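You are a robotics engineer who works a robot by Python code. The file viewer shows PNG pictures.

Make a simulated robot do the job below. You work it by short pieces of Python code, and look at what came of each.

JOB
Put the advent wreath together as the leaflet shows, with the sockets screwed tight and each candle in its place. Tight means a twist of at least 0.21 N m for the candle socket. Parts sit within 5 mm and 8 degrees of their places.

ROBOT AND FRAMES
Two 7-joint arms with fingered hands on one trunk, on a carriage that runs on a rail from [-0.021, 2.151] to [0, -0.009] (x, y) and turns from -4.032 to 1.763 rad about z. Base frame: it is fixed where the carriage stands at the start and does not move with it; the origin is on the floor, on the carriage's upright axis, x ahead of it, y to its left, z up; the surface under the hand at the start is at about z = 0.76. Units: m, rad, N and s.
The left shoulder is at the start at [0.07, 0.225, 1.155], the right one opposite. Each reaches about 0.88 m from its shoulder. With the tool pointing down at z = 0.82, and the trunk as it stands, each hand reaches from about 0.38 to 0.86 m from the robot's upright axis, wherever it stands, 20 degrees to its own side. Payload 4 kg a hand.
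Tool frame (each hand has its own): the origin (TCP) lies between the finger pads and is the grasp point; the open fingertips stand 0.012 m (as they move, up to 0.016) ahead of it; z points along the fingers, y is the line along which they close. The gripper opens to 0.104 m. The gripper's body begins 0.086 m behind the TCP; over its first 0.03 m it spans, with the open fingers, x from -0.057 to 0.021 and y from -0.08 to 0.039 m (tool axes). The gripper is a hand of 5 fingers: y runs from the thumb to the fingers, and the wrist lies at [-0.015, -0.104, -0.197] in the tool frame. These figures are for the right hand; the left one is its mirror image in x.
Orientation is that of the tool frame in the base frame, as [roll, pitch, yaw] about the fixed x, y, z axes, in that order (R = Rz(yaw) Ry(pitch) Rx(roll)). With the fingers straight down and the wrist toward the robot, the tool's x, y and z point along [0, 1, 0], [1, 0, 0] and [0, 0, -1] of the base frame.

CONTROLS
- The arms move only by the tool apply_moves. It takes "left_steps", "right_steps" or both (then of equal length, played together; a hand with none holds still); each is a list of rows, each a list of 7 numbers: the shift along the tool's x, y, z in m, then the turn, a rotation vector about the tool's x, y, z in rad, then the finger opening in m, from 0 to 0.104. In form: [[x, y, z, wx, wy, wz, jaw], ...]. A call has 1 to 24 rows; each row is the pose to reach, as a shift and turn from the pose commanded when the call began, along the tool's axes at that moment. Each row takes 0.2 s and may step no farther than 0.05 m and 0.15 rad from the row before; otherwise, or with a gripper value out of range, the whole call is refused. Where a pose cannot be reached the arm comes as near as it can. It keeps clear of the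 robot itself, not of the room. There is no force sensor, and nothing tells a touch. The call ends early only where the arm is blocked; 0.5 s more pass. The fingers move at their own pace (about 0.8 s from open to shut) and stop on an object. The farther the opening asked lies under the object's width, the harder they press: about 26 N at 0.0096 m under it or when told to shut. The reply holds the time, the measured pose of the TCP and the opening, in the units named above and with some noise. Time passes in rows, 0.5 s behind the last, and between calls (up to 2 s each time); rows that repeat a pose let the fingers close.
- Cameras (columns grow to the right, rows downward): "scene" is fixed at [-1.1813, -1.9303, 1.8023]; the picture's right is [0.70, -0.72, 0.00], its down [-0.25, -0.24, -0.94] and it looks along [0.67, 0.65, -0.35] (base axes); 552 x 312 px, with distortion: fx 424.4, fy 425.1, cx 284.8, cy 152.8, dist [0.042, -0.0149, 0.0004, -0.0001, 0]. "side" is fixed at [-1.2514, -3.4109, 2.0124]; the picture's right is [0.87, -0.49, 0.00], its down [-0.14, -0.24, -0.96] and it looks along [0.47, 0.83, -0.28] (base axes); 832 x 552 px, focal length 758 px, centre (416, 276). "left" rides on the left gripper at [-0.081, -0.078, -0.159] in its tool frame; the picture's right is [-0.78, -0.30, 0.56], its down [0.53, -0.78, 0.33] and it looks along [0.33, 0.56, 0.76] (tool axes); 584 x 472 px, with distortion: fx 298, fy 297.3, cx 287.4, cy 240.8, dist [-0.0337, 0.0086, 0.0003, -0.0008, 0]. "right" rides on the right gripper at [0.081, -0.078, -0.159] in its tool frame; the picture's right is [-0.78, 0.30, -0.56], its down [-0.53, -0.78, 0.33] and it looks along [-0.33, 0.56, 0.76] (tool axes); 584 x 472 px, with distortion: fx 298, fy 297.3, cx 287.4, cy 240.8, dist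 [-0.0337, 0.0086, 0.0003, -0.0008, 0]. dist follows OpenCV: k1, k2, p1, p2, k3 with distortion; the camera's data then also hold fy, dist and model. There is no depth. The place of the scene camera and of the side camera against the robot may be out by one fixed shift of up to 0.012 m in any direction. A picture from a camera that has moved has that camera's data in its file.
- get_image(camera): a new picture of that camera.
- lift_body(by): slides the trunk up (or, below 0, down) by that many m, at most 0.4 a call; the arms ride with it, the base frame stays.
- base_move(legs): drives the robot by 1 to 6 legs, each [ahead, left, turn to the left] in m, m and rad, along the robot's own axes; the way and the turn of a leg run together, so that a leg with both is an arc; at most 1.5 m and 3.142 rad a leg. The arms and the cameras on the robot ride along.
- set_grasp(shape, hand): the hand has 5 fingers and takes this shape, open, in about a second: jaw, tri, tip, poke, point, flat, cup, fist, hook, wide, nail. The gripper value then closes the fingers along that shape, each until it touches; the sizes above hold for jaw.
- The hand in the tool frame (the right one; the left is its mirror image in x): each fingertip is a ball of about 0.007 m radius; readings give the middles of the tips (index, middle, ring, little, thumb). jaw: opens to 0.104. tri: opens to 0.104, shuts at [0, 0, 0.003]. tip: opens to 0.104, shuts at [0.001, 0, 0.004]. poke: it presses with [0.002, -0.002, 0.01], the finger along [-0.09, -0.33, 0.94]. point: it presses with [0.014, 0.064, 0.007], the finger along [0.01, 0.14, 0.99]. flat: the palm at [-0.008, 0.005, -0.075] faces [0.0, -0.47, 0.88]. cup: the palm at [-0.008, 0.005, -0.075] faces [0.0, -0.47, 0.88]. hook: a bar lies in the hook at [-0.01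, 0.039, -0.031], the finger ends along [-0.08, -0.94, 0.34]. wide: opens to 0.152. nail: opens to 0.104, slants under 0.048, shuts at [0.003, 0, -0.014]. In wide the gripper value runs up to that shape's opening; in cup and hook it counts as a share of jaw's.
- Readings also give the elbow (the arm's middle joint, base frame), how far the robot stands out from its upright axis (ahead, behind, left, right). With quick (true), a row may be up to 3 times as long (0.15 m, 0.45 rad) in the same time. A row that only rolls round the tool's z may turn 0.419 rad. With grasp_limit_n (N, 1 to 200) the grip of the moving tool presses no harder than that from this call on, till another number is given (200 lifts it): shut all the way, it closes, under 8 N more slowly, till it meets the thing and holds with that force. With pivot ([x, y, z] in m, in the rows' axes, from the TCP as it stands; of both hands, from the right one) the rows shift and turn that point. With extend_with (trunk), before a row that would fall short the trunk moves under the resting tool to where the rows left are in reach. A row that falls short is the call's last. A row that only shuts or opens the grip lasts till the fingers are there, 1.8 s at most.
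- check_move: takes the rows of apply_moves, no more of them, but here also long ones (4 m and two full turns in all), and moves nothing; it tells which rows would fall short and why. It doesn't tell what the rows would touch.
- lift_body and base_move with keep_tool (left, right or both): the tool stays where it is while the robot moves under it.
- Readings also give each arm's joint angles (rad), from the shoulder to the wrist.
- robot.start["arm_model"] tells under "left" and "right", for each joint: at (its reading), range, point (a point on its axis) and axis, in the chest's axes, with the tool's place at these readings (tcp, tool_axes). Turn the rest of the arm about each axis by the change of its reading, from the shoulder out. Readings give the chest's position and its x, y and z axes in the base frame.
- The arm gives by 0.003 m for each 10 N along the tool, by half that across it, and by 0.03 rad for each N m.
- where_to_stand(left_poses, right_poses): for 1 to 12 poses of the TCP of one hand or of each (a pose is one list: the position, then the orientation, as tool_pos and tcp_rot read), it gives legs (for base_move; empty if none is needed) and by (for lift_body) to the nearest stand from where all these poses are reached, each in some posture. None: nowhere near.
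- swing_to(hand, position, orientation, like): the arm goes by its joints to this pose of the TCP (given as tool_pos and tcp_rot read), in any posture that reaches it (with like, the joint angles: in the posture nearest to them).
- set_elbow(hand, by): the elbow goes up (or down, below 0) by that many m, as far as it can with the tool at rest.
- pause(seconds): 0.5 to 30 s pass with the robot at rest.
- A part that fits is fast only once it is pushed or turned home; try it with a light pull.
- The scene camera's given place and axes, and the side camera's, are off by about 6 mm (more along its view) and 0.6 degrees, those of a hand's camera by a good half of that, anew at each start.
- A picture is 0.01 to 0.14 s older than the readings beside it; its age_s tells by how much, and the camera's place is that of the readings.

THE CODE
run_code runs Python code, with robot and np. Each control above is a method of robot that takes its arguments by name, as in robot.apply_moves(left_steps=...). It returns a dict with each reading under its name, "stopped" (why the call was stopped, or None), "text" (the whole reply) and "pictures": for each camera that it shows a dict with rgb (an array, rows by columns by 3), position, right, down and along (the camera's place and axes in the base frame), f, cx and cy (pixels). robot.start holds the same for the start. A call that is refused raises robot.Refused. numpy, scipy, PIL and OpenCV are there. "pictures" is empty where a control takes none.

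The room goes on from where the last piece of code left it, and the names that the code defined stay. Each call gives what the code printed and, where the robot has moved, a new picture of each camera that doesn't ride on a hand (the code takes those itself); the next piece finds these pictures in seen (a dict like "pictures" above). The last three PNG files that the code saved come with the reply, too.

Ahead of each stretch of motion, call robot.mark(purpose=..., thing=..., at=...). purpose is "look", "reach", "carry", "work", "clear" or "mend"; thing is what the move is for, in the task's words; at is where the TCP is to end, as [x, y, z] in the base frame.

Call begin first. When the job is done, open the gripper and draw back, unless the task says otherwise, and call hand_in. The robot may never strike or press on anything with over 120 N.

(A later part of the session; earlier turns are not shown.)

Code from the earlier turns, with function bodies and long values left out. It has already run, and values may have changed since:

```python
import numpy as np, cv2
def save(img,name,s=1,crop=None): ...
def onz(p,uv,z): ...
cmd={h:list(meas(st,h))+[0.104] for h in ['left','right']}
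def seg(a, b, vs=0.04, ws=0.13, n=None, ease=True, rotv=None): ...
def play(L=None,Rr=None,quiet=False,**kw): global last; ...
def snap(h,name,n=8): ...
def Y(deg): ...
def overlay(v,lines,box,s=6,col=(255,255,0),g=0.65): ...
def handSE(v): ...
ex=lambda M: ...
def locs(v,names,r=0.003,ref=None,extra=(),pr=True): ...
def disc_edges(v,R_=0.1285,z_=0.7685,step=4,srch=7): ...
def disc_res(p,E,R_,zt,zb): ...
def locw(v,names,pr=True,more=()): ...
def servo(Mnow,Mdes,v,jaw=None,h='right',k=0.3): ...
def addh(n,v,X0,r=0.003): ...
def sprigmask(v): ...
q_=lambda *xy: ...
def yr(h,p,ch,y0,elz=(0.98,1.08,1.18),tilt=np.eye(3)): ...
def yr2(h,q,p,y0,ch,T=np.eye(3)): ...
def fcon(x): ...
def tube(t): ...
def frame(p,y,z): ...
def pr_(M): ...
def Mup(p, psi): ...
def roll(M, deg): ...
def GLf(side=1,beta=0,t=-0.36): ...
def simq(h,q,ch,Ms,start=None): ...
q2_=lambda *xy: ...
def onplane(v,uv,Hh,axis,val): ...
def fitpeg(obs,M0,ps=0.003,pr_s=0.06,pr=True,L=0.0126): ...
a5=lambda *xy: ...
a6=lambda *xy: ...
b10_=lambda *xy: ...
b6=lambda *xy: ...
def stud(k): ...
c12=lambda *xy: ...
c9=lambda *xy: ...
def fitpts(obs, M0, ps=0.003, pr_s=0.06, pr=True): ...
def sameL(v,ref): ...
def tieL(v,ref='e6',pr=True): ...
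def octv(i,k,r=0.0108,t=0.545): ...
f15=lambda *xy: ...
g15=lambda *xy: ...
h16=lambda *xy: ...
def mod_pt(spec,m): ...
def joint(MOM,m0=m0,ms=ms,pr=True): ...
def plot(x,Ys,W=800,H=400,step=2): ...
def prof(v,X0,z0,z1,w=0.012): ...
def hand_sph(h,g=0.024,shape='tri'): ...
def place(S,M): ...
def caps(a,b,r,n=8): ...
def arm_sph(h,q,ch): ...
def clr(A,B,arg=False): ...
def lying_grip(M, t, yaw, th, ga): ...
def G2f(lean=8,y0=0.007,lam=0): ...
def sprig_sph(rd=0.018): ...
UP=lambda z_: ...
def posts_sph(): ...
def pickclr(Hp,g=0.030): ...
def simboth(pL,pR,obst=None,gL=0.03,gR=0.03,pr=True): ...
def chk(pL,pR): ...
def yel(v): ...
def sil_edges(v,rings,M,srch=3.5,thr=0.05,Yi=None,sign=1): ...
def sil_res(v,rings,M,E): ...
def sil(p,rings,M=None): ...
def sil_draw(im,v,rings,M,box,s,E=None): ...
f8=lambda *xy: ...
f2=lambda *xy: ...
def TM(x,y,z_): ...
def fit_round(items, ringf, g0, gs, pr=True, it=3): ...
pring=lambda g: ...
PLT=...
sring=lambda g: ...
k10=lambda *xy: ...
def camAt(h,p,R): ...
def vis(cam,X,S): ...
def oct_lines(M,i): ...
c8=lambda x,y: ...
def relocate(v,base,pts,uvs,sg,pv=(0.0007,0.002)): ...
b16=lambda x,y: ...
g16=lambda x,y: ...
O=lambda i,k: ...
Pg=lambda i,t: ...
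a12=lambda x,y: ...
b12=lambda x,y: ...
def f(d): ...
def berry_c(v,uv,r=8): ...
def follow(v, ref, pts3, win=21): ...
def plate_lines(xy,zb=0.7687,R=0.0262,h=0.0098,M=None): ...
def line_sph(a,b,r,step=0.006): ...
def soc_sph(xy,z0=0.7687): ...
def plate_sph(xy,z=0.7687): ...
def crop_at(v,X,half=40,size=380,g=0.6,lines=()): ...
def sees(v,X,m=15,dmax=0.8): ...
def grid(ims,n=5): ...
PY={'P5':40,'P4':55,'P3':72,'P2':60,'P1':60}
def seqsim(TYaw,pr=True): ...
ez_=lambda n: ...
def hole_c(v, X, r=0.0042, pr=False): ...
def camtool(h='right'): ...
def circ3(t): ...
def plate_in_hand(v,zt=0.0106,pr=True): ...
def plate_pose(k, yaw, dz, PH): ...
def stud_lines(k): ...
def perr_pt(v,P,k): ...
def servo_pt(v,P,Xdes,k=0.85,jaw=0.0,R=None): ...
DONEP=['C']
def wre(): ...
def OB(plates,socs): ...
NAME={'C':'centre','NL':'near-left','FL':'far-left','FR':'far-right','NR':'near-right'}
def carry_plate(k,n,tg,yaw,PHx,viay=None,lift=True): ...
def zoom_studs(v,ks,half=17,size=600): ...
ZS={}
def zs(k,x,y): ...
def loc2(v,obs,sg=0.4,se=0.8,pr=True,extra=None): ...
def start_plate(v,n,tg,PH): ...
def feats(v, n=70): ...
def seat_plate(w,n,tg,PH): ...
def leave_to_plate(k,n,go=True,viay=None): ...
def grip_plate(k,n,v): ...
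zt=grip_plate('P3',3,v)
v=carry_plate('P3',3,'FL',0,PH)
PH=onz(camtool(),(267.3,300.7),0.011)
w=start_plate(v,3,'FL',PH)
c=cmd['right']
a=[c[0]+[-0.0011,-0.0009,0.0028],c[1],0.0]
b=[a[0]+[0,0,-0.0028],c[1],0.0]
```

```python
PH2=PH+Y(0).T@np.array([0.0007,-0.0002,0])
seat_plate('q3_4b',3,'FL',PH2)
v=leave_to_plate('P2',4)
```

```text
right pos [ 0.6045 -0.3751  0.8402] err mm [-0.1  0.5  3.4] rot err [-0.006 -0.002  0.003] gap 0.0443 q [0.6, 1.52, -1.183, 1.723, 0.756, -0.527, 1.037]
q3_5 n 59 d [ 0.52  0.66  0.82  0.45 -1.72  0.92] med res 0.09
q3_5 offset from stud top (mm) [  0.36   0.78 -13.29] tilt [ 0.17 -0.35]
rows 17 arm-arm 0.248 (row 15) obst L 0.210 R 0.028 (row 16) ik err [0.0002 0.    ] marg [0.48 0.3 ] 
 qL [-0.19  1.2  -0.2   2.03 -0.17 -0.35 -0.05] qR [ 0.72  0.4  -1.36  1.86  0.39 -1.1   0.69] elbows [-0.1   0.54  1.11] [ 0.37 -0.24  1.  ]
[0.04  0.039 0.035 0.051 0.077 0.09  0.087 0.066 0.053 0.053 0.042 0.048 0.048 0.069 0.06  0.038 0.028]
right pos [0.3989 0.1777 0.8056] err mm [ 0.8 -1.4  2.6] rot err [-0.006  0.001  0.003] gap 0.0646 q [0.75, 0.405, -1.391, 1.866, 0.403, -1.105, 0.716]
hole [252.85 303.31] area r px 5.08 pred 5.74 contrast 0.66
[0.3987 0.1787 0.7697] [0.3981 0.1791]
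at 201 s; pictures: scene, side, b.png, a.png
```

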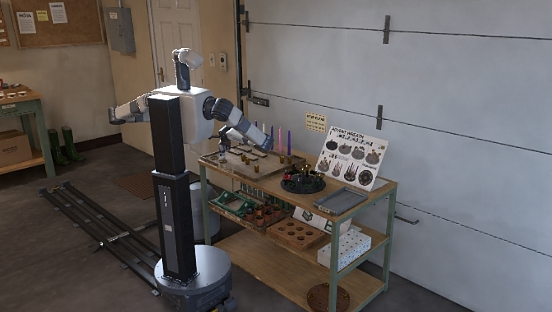

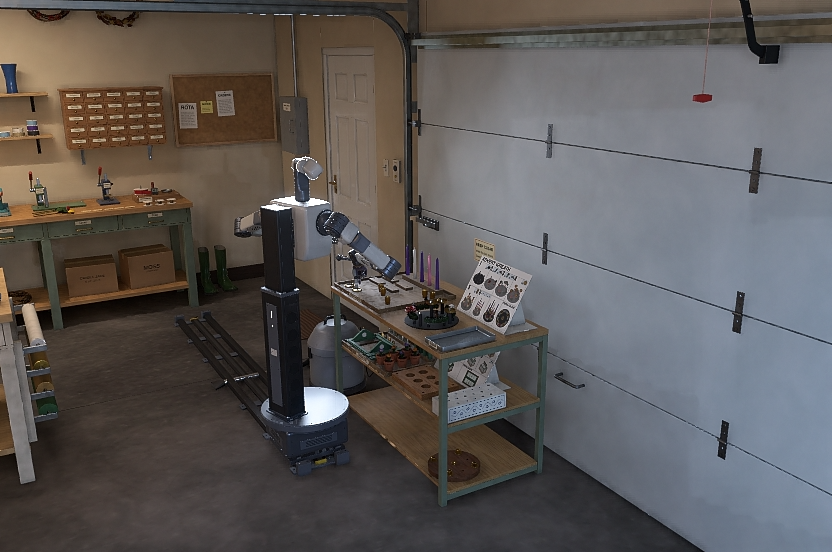

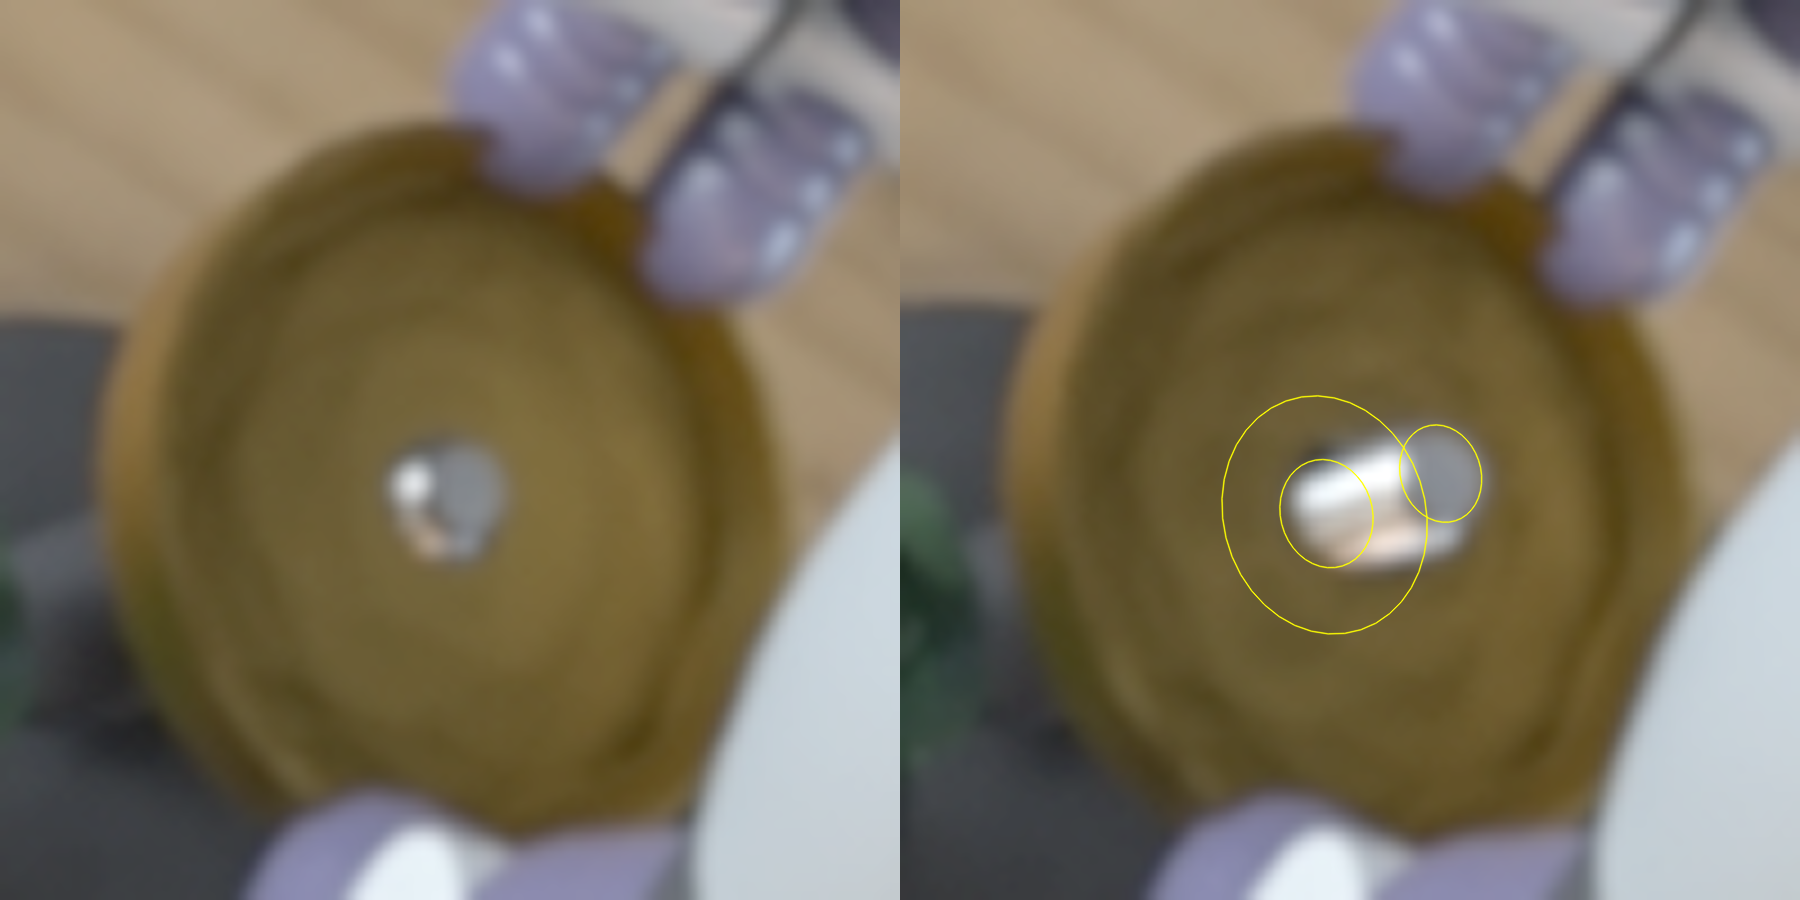

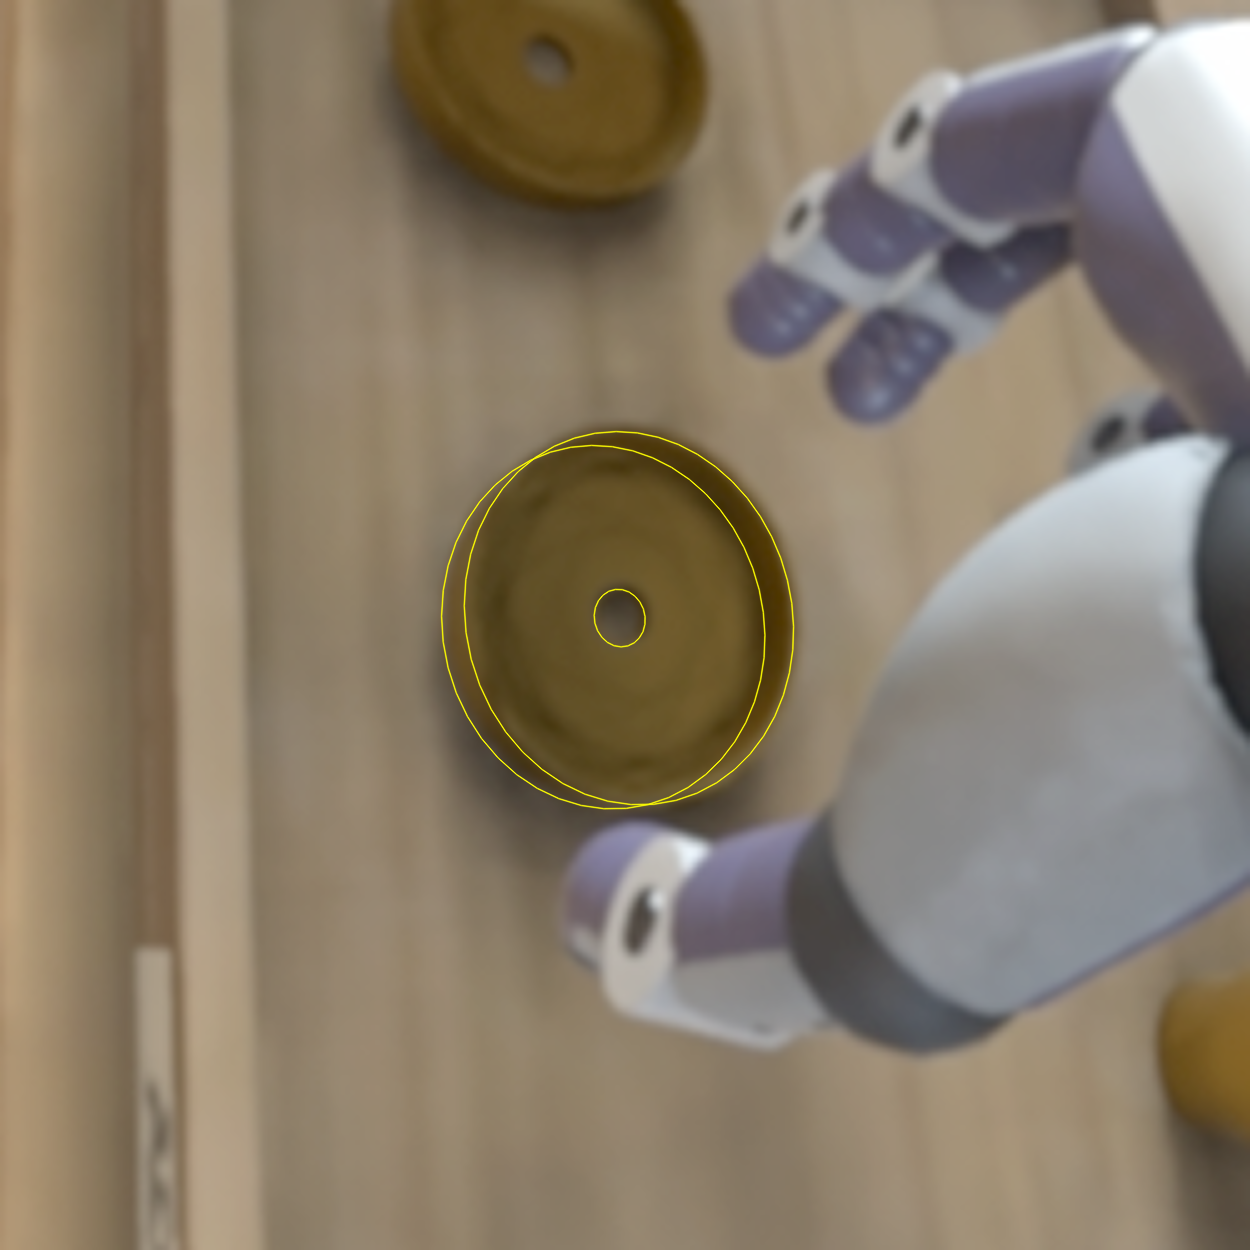

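```python
zt=grip_plate('P2',4,v)
Xh=plate_in_hand('q4_2',zt,pr=False);PH=np.array([Xh[0]+0.0007,Xh[1]+0.0004,zt+0.0003])
v=carry_plate('P2',4,'NR',-8,PH)
save(zoom_studs(v,[k for k in ('C','NL','NR') if sees(v,stud(k),m=8)][:3]),'c.png');print(ZS)
```

```text
right pos [0.3984 0.1801 0.7796] err mm [-0.5  0.1  2.2] rot err [0.003 0.    0.001] gap 0.0489 q [0.712, 0.394, -1.401, 1.803, 0.363, -1.037, 0.71]
[[0.0093, 0.0311, 0.0039], [-0.0088, 0.0289, 0.0038], [-0.0248, -0.0078, -0.0548], [-0.0359, -0.0079, -0.0626], [0.0001, -0.0338, 0.003]]
hole uv [270.71 300.19] in hand [ 0.02 -1.01 10.6 ] tip circle [ 4.05 -1.26] 32.78
z 0.7793520976057713
rows 23 arm-arm 0.251 (row 3) obst L 0.210 R 0.011 (row 22) ik err [0.0001 0.0001] marg [0.48 0.26] 
 qL [-0.19  1.2  -0.2   2.03 -0.16 -0.36 -0.05] qR [ 0.92  2.   -1.85  2.04  0.09 -0.32  1.71] elbows [-0.1   0.54  1.11] [ 0.13 -0.53  1.31]
[0.027 0.027 0.031 0.052 0.068 0.058 0.046 0.04  0.047 0.062 0.056 0.061 0.077 0.086 0.076 0.058 0.042 0.045 0.038 0.035 0.038 0.022 0.013]
right pos [ 0.421  -0.4713  0.857 ] err mm [-2.7  1.   1.1] rot err [-0.003  0.003 -0.   ] gap 0.0435 q [0.948, 2.014, -1.868, 2.046, 0.152, -0.323, 1.644]
q4_3 dv [-0.58 -0.07  0.75 -0.6   0.01 -0.99] res [] edge 41 0.13
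hole uv [270.32 300.47] in hand [ 0.57 -1.66  9.85] tip circle [ 0.15 -1.62] 30.78
q4_3 offset from stud top (mm) [-1.16  0.9   5.17] tilt [-0.21 -0.22]
{'C': ((230, 135), 15.789473684210526, 0), 'NL': ((51, 126), 12.0, 600), 'NR': ((243, 280), 15.0, 1200)}
at 208 s; pictures: scene, side, b.png, a.png, c.png
```

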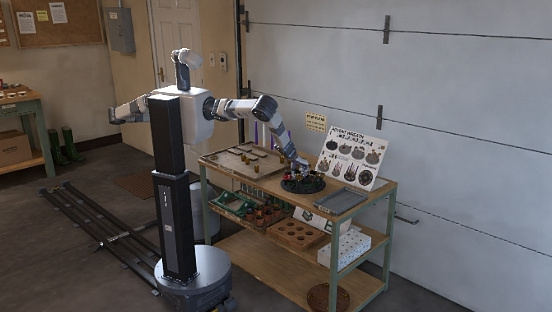

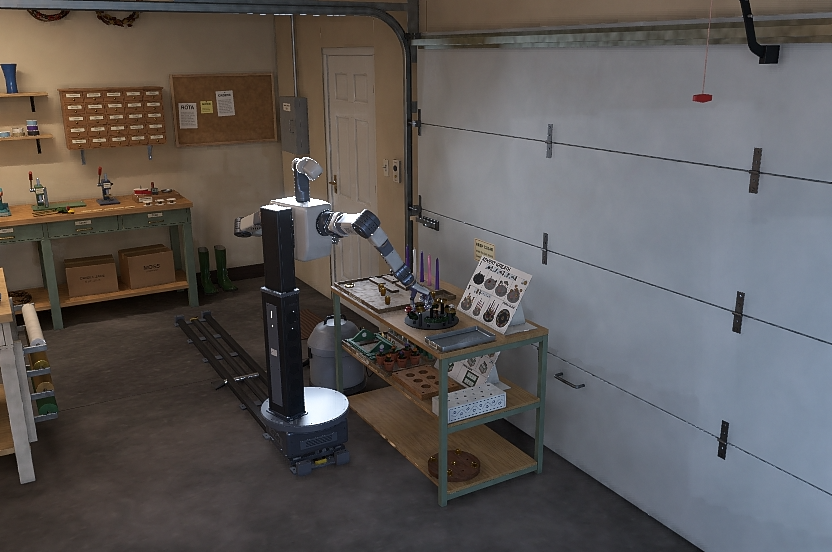

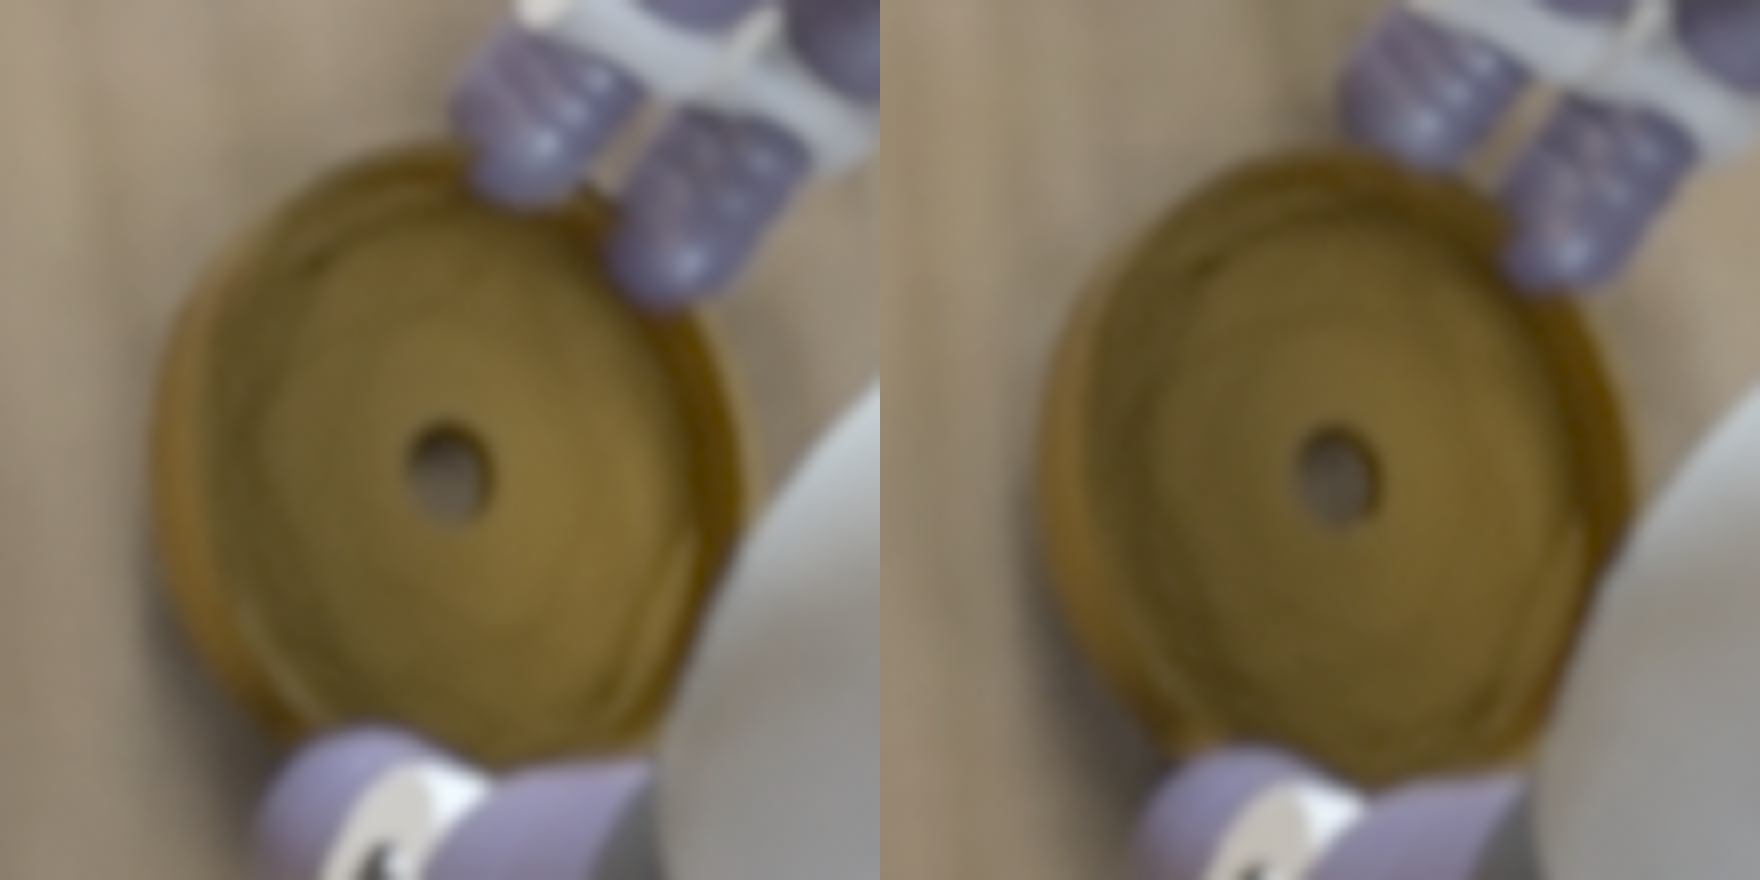

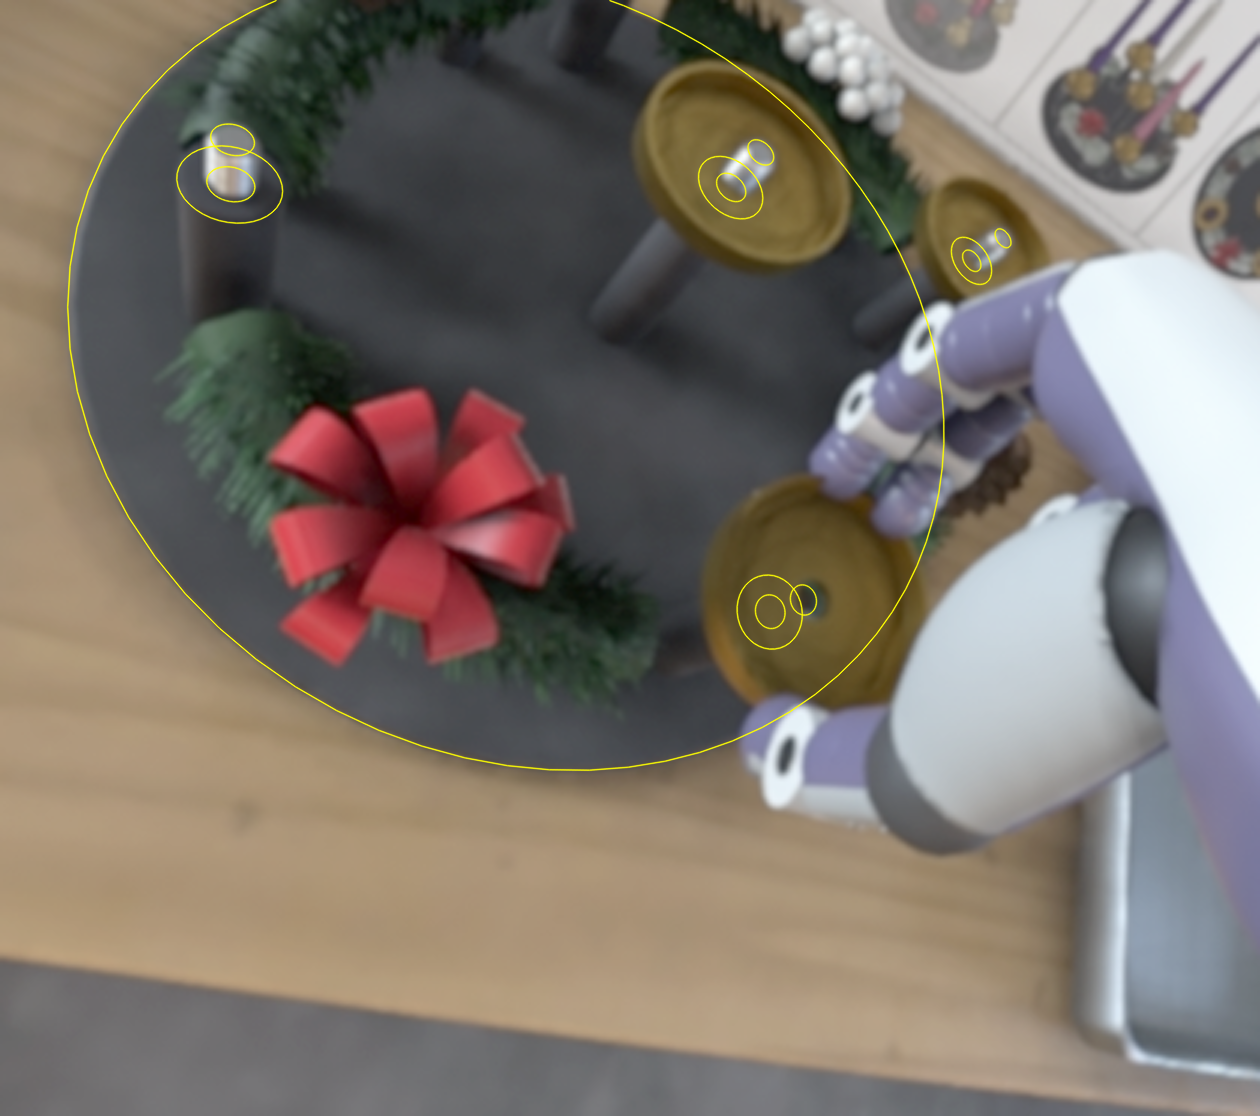

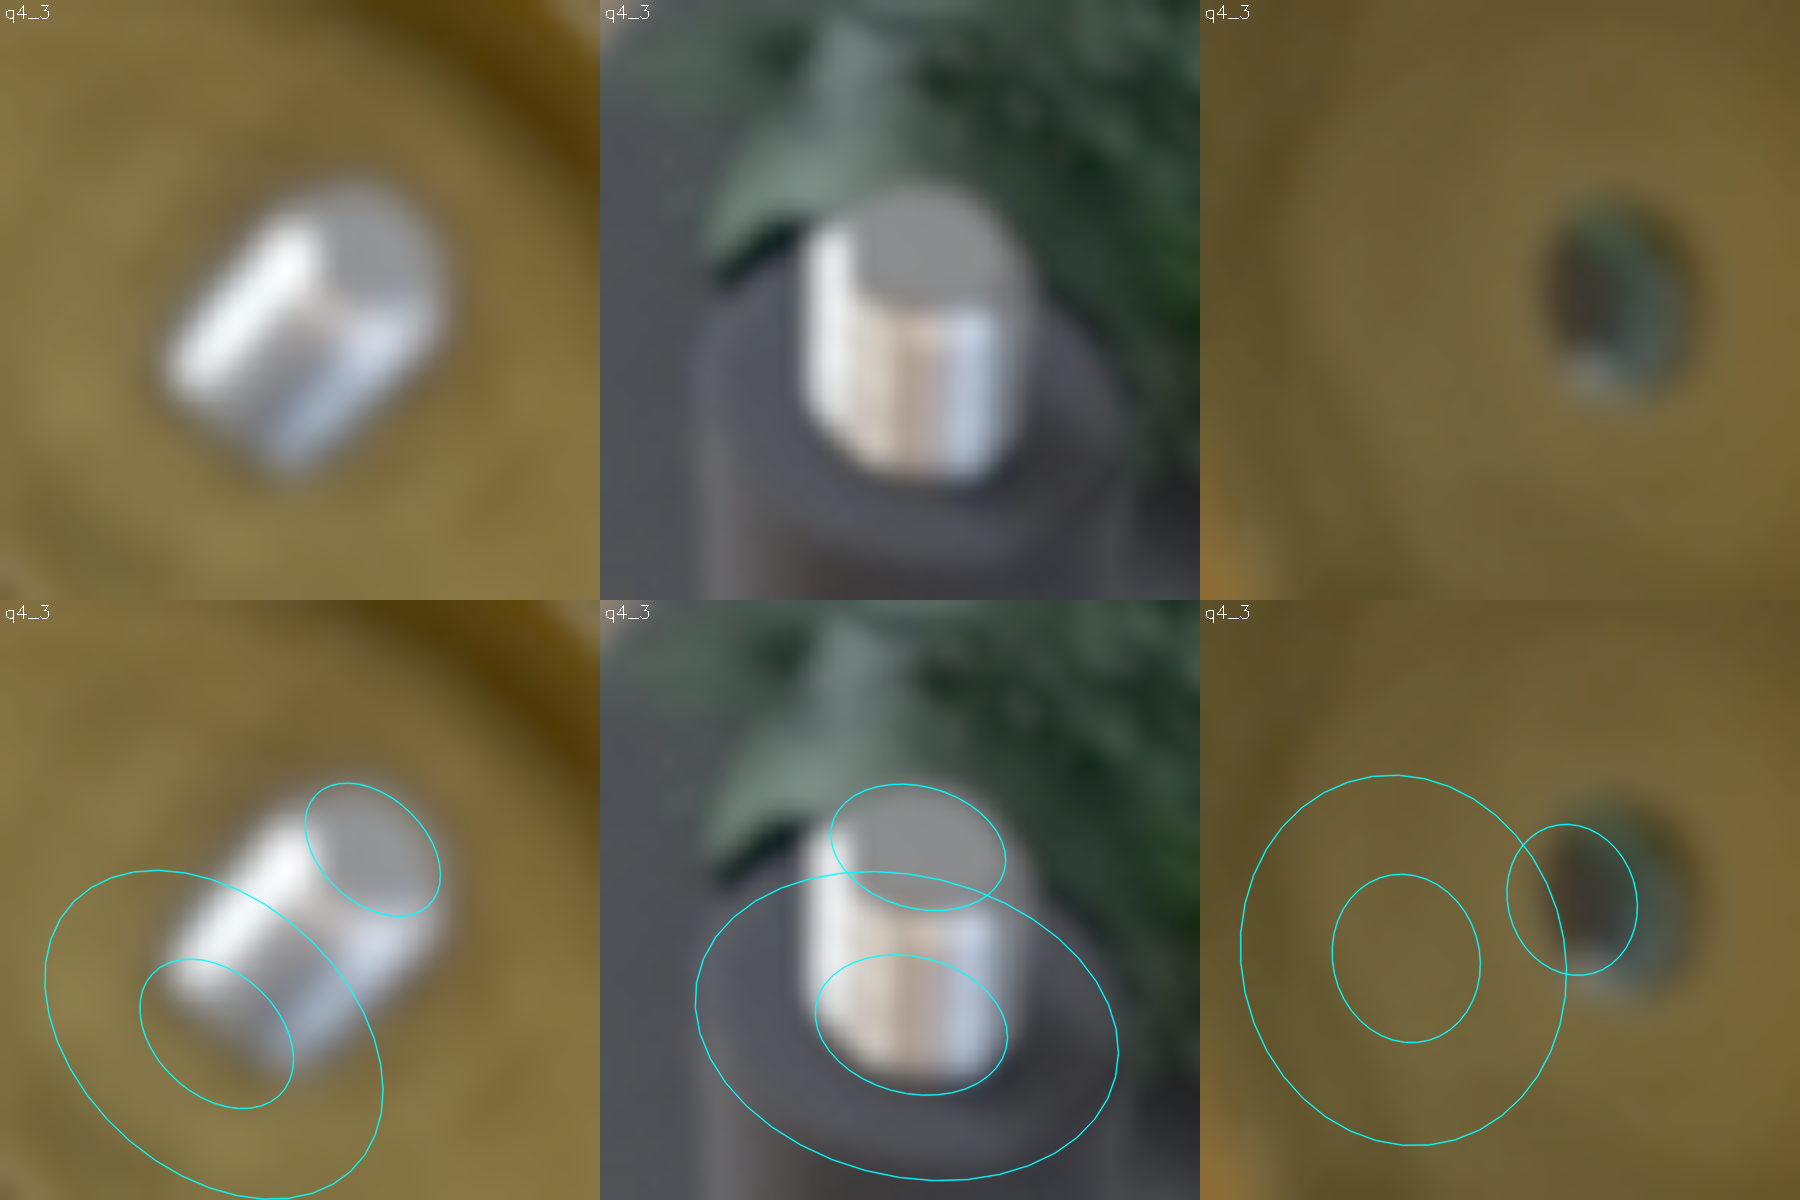

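```python
PH=onz(camtool(),(270.0,300.5),0.0104);print(PH);perr_pt(v,PH,'NR')
w=start_plate(v,4,'NR',PH)
```

```text
[ 0.0005 -0.0015  0.0104]
q4_3 offset from stud top (mm) [-1.71  0.28  4.63] tilt [-0.21 -0.22]
[ 0.0016 -0.0002 -0.0016]
right pos [ 0.4251 -0.4733  0.8487] err mm [-0.2 -0.8 -0. ] rot err [-0.003  0.003  0.002] gap 0.0435 q [0.976, 1.995, -1.901, 2.026, 0.129, -0.323, 1.656]
q4_4 n 65 d [-1.15 -0.47 -0.74 -0.12  1.07 -0.38] med res 0.1
q4_4 offset from stud top (mm) [-0.03 -0.61 -2.87] tilt [-0.33 -0.26]
at 209 s; pictures: scene, side, b.png
```

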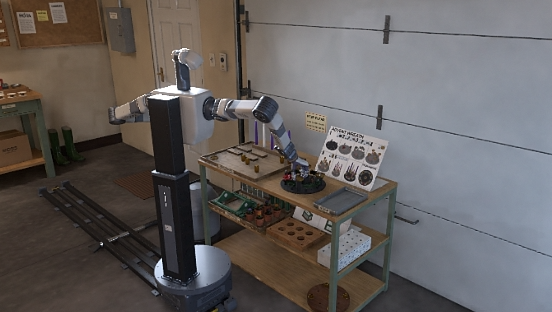

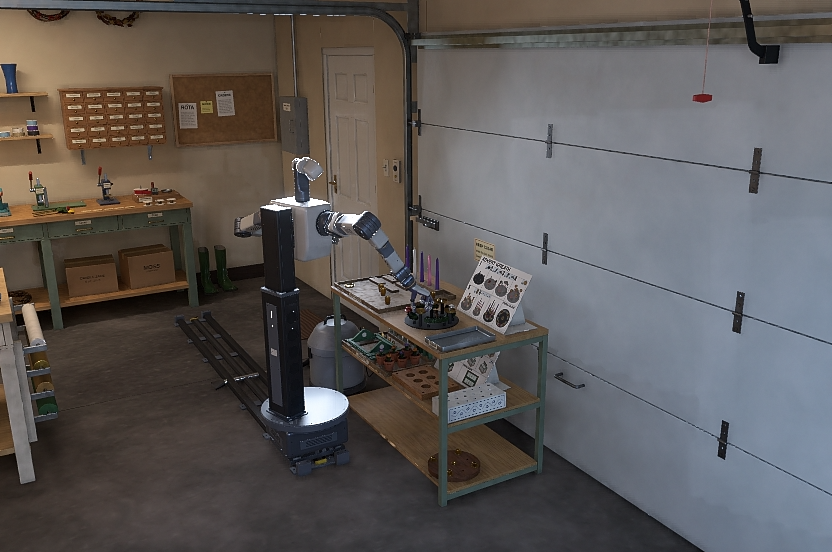

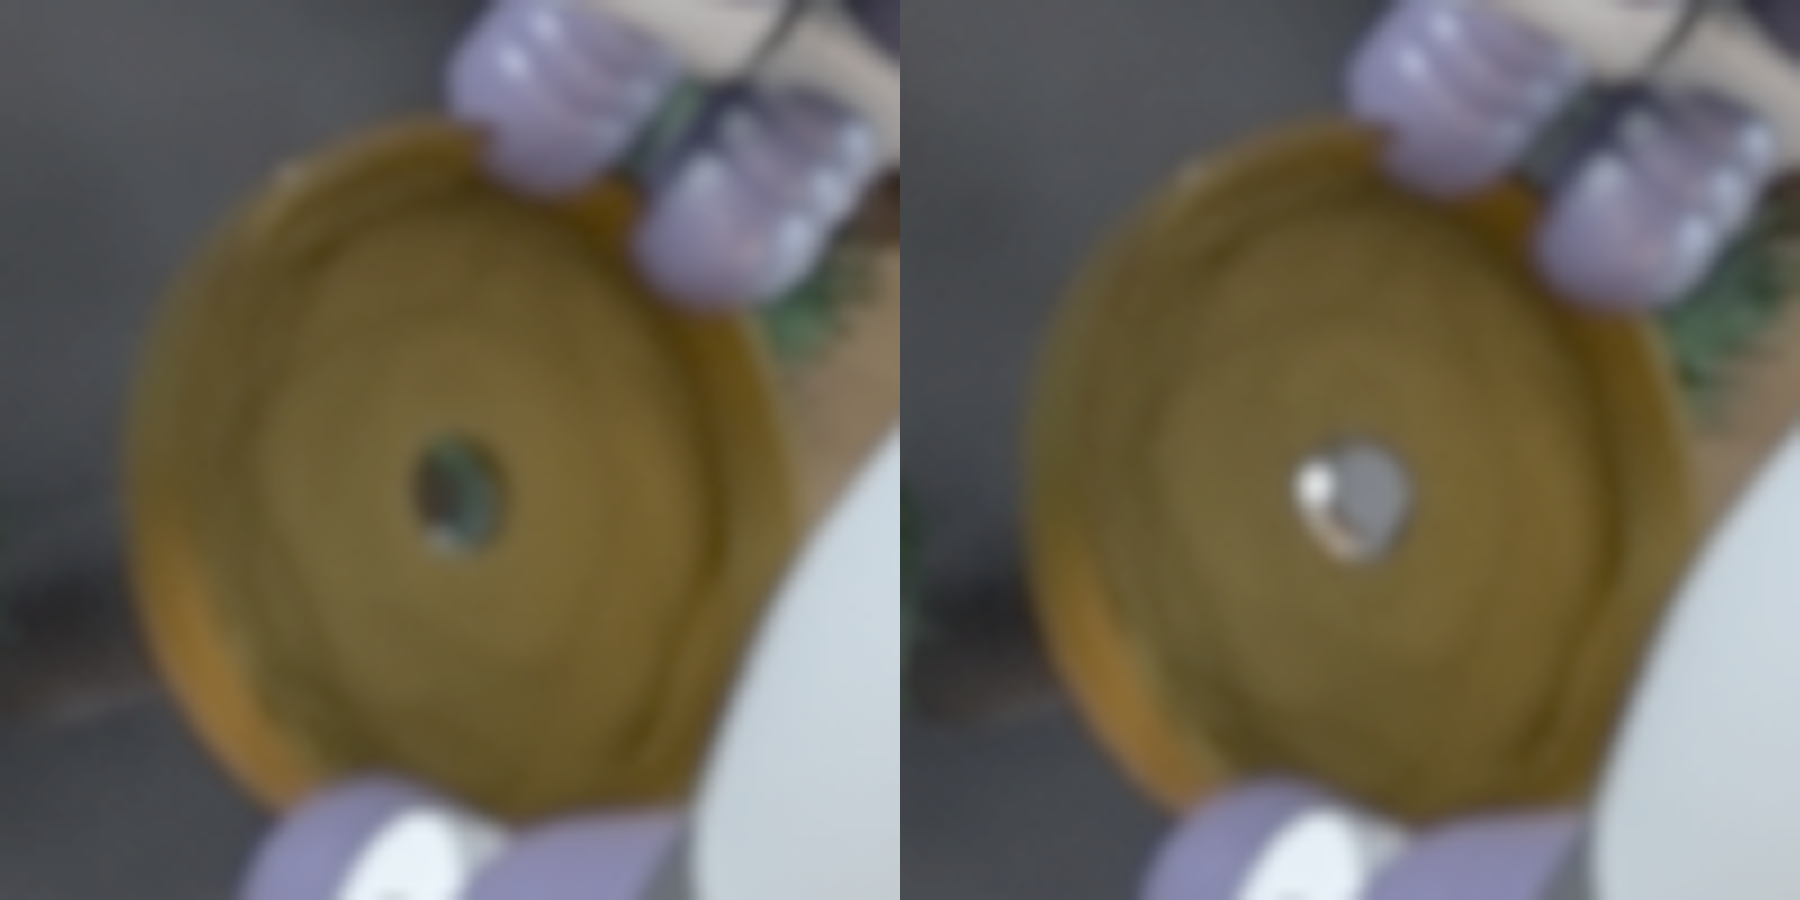

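```python
seat_plate(w,4,'NR',PH)
PY['P1']=52
v=leave_to_plate('P1',5)
```

```text
right pos [ 0.4249 -0.4721  0.8394] err mm [-0.3 -0.3  2.6] rot err [-0.004  0.001 -0.   ] gap 0.0435 q [1.019, 1.974, -1.951, 2.009, 0.094, -0.333, 1.681]
q4_5 n 63 d [ 1.42 -0.67 -0.21  0.21 -2.42  0.6 ] med res 0.09
q4_5 offset from stud top (mm) [  0.58   0.13 -11.53] tilt [-0.23 -0.35]
Traceback (most recent call last):
  File "code186", line 1, in <module>
    seat_plate(w,4,'NR',PH)
    ~~~~~~~~~~^^^^^^^^^^^^^
  File "code179", line 5, in seat_plate
    assert e[2]<-0.012 and r['right_finger_gap']>0.042
           ^^^^^^^^^^^^^^^^^^^^^^^^^^^^^^^^^^^^^^^^^^^
AssertionError
at 210 s; pictures: scene, side, b.png
```

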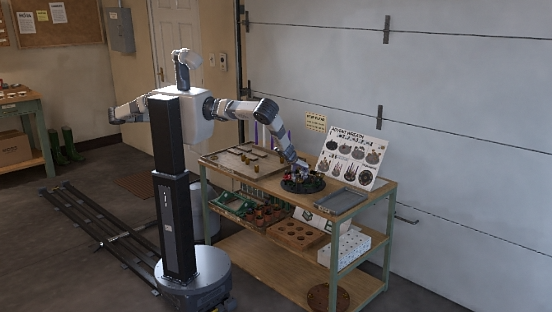

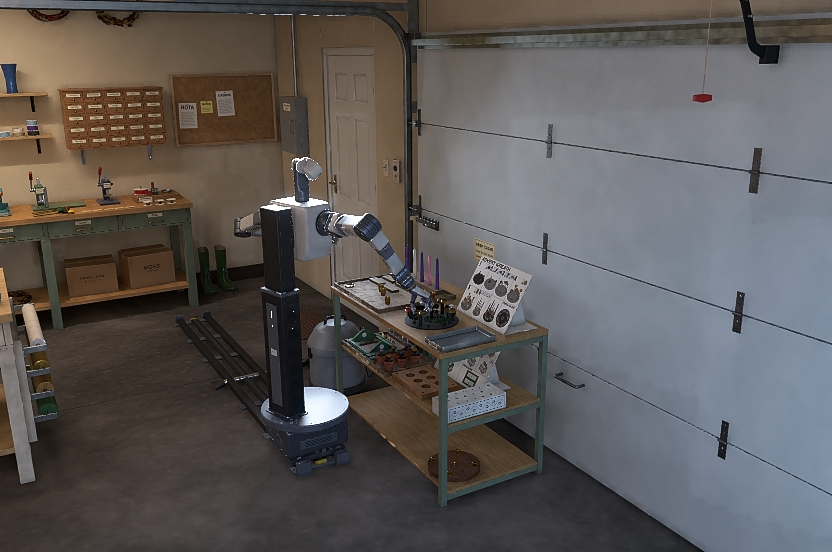

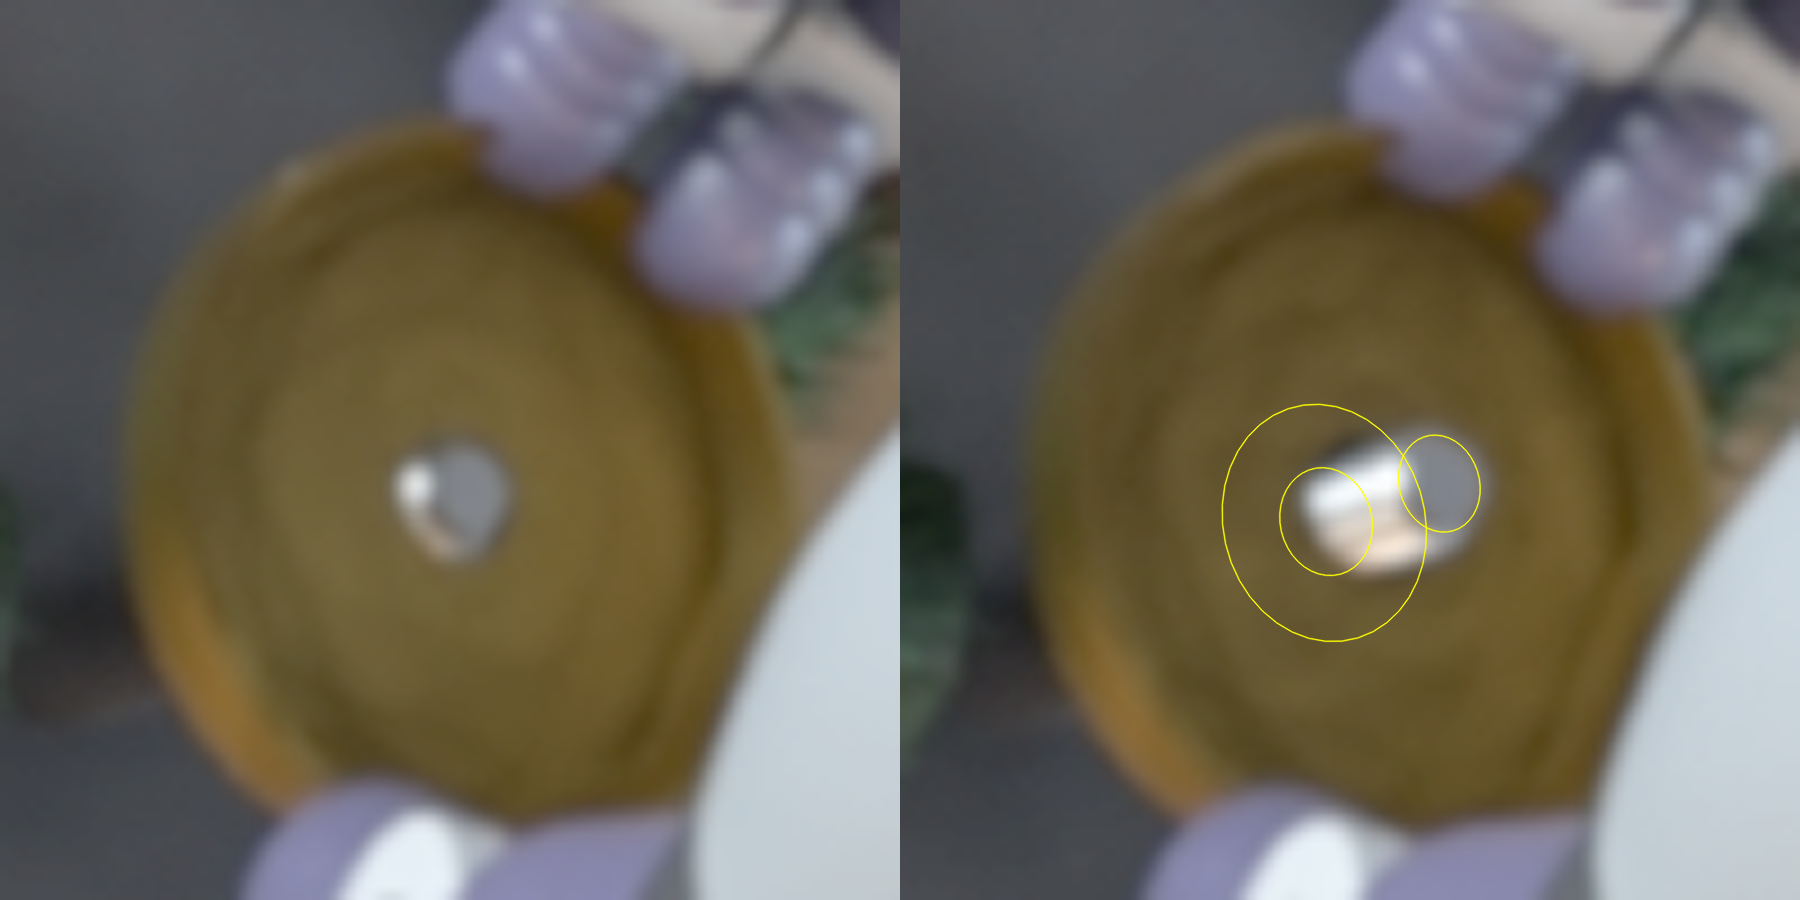

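```python
DONEP.append('NR')
PY['P1']=52
v=leave_to_plate('P1',5)
```

```text
rows 21 arm-arm 0.165 (row 19) obst L 0.210 R 0.019 (row 20) ik err [0.     0.0001] marg [0.48 0.27] 
 qL [-0.18  1.2  -0.2   2.03 -0.16 -0.36 -0.06] qR [ 0.76  0.12 -1.38  1.61  0.29 -1.19  0.85] elbows [-0.1   0.54  1.11] [ 0.36 -0.14  0.99]
[0.034 0.03  0.031 0.049 0.042 0.057 0.089 0.09  0.088 0.066 0.057 0.058 0.047 0.048 0.044 0.064 0.075 0.066 0.055 0.03  0.019]
right pos [0.3931 0.2701 0.8043] err mm [-1.1  0.6  1.3] rot err [ 0.001 -0.002  0.003] gap 0.0677 q [0.782, 0.115, -1.414, 1.613, 0.305, -1.19, 0.88]
hole [256.83 305.45] area r px 4.54 pred 5.77 contrast 0.62
[0.3945 0.2685 0.7697] [0.3942 0.2695]
at 216 s; pictures: scene, side, a.png
```

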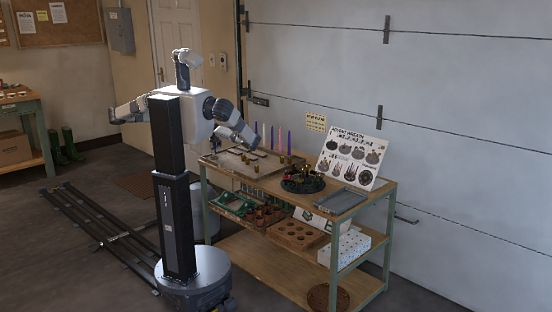

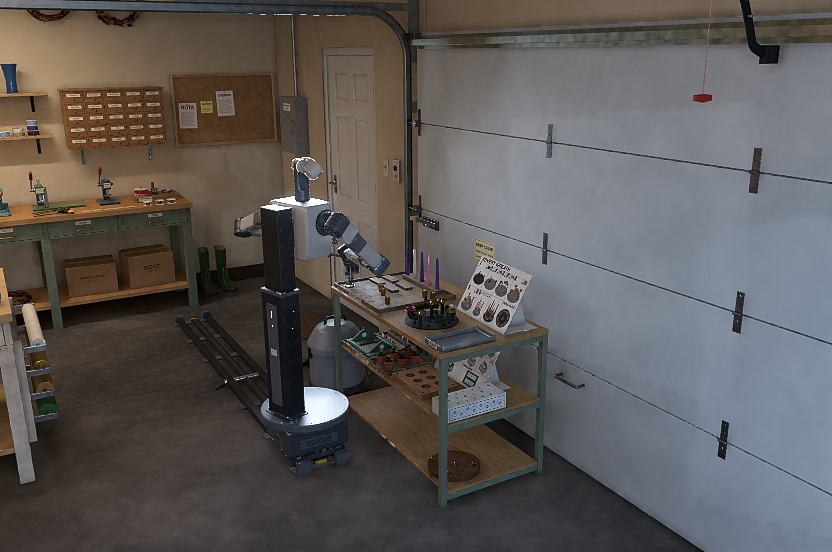

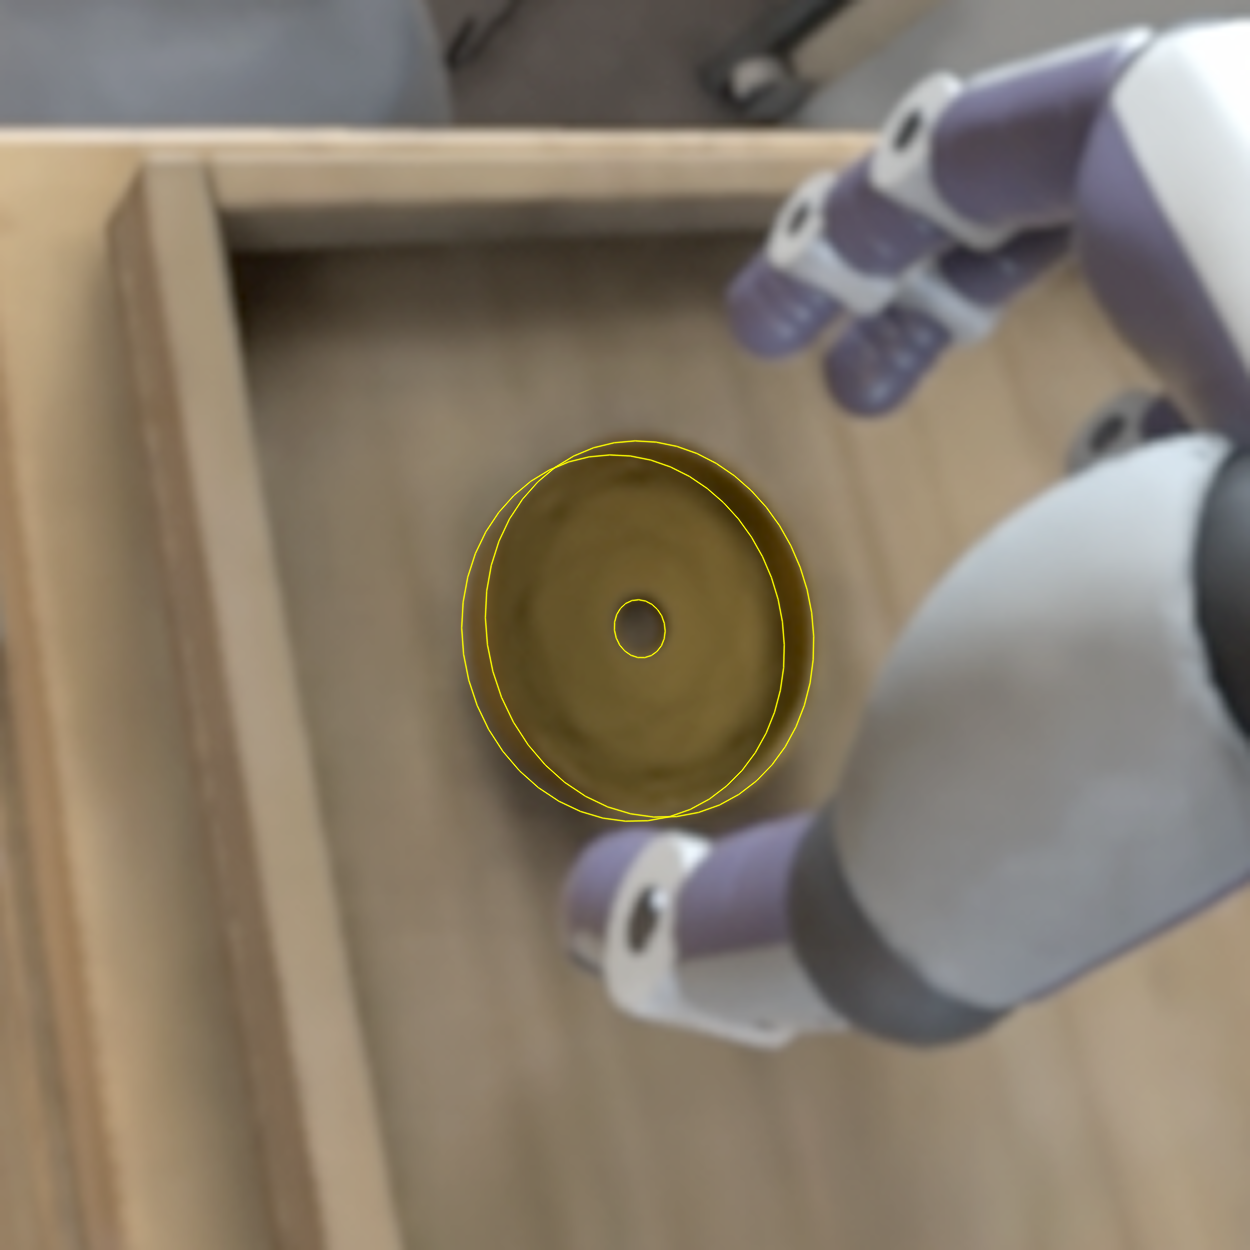

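```python
zt=grip_plate('P1',5,v)
Xh=plate_in_hand('q5_2',zt,pr=False);PH=np.array([Xh[0]+0.0005,Xh[1]-0.0002,zt+0.0003])
v=carry_plate('P1',5,'NL',8,PH,viay=42)
save(zoom_studs(v,[k for k in NAME if sees(v,stud(k),m=8)][:3]),'c.png');print(ZS)
```

```text
right pos [0.3954 0.2708 0.7799] err mm [-0.4  1.8  1.8] rot err [ 0.004 -0.002  0.003] gap 0.0496 q [0.754, 0.11, -1.422, 1.55, 0.278, -1.124, 0.874]
[[0.0091, 0.0285, 0.0037], [-0.0087, 0.03, 0.0038], [-0.0256, -0.0065, -0.0556], [-0.0363, -0.0077, -0.0617], [0.0008, -0.0366, 0.0025]]
hole uv [270.78 301.25] in hand [-0.29 -1.64 10.6 ] tip circle [-2.53 -3.1 ] 33.67
z 0.7796202096964628
rows 21 arm-arm 0.170 (row 3) obst L 0.210 R 0.010 (row 20) ik err [0.0001 0.0001] marg [0.48 0.25] 
 qL [-0.19  1.2  -0.2   2.03 -0.17 -0.36 -0.05] qR [ 0.67  1.79 -1.5   2.19  0.21 -0.51  1.52] elbows [-0.1   0.54  1.11] [ 0.2  -0.52  1.28]
[0.024 0.024 0.029 0.053 0.067 0.076 0.065 0.052 0.045 0.043 0.051 0.064 0.059 0.066 0.084 0.086 0.07  0.05  0.036 0.021 0.013]
right pos [ 0.4651 -0.331   0.8529] err mm [-1.3  1.9 -3.2] rot err [-0.001  0.002  0.002] gap 0.0439 q [0.658, 1.778, -1.492, 2.189, 0.204, -0.517, 1.527]
q5_3 dv [ 0.61 -0.55 -0.6   1.87  1.12  0.16] res [] edge 31 0.14
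hole uv [271.77 301.5 ] in hand [-0.8  -1.65 10.12] tip circle [ 0.49 -2.18] 31.42
q5_3 offset from stud top (mm) [-1.22  1.35  2.18] tilt [-0.06 -0.2 ]
{'NL': ((245, 281), 14.285714285714286, 0), 'NR': ((364, 439), 15.789473684210526, 600)}
at 222 s; pictures: scene, side, b.png, a.png, c.png
```

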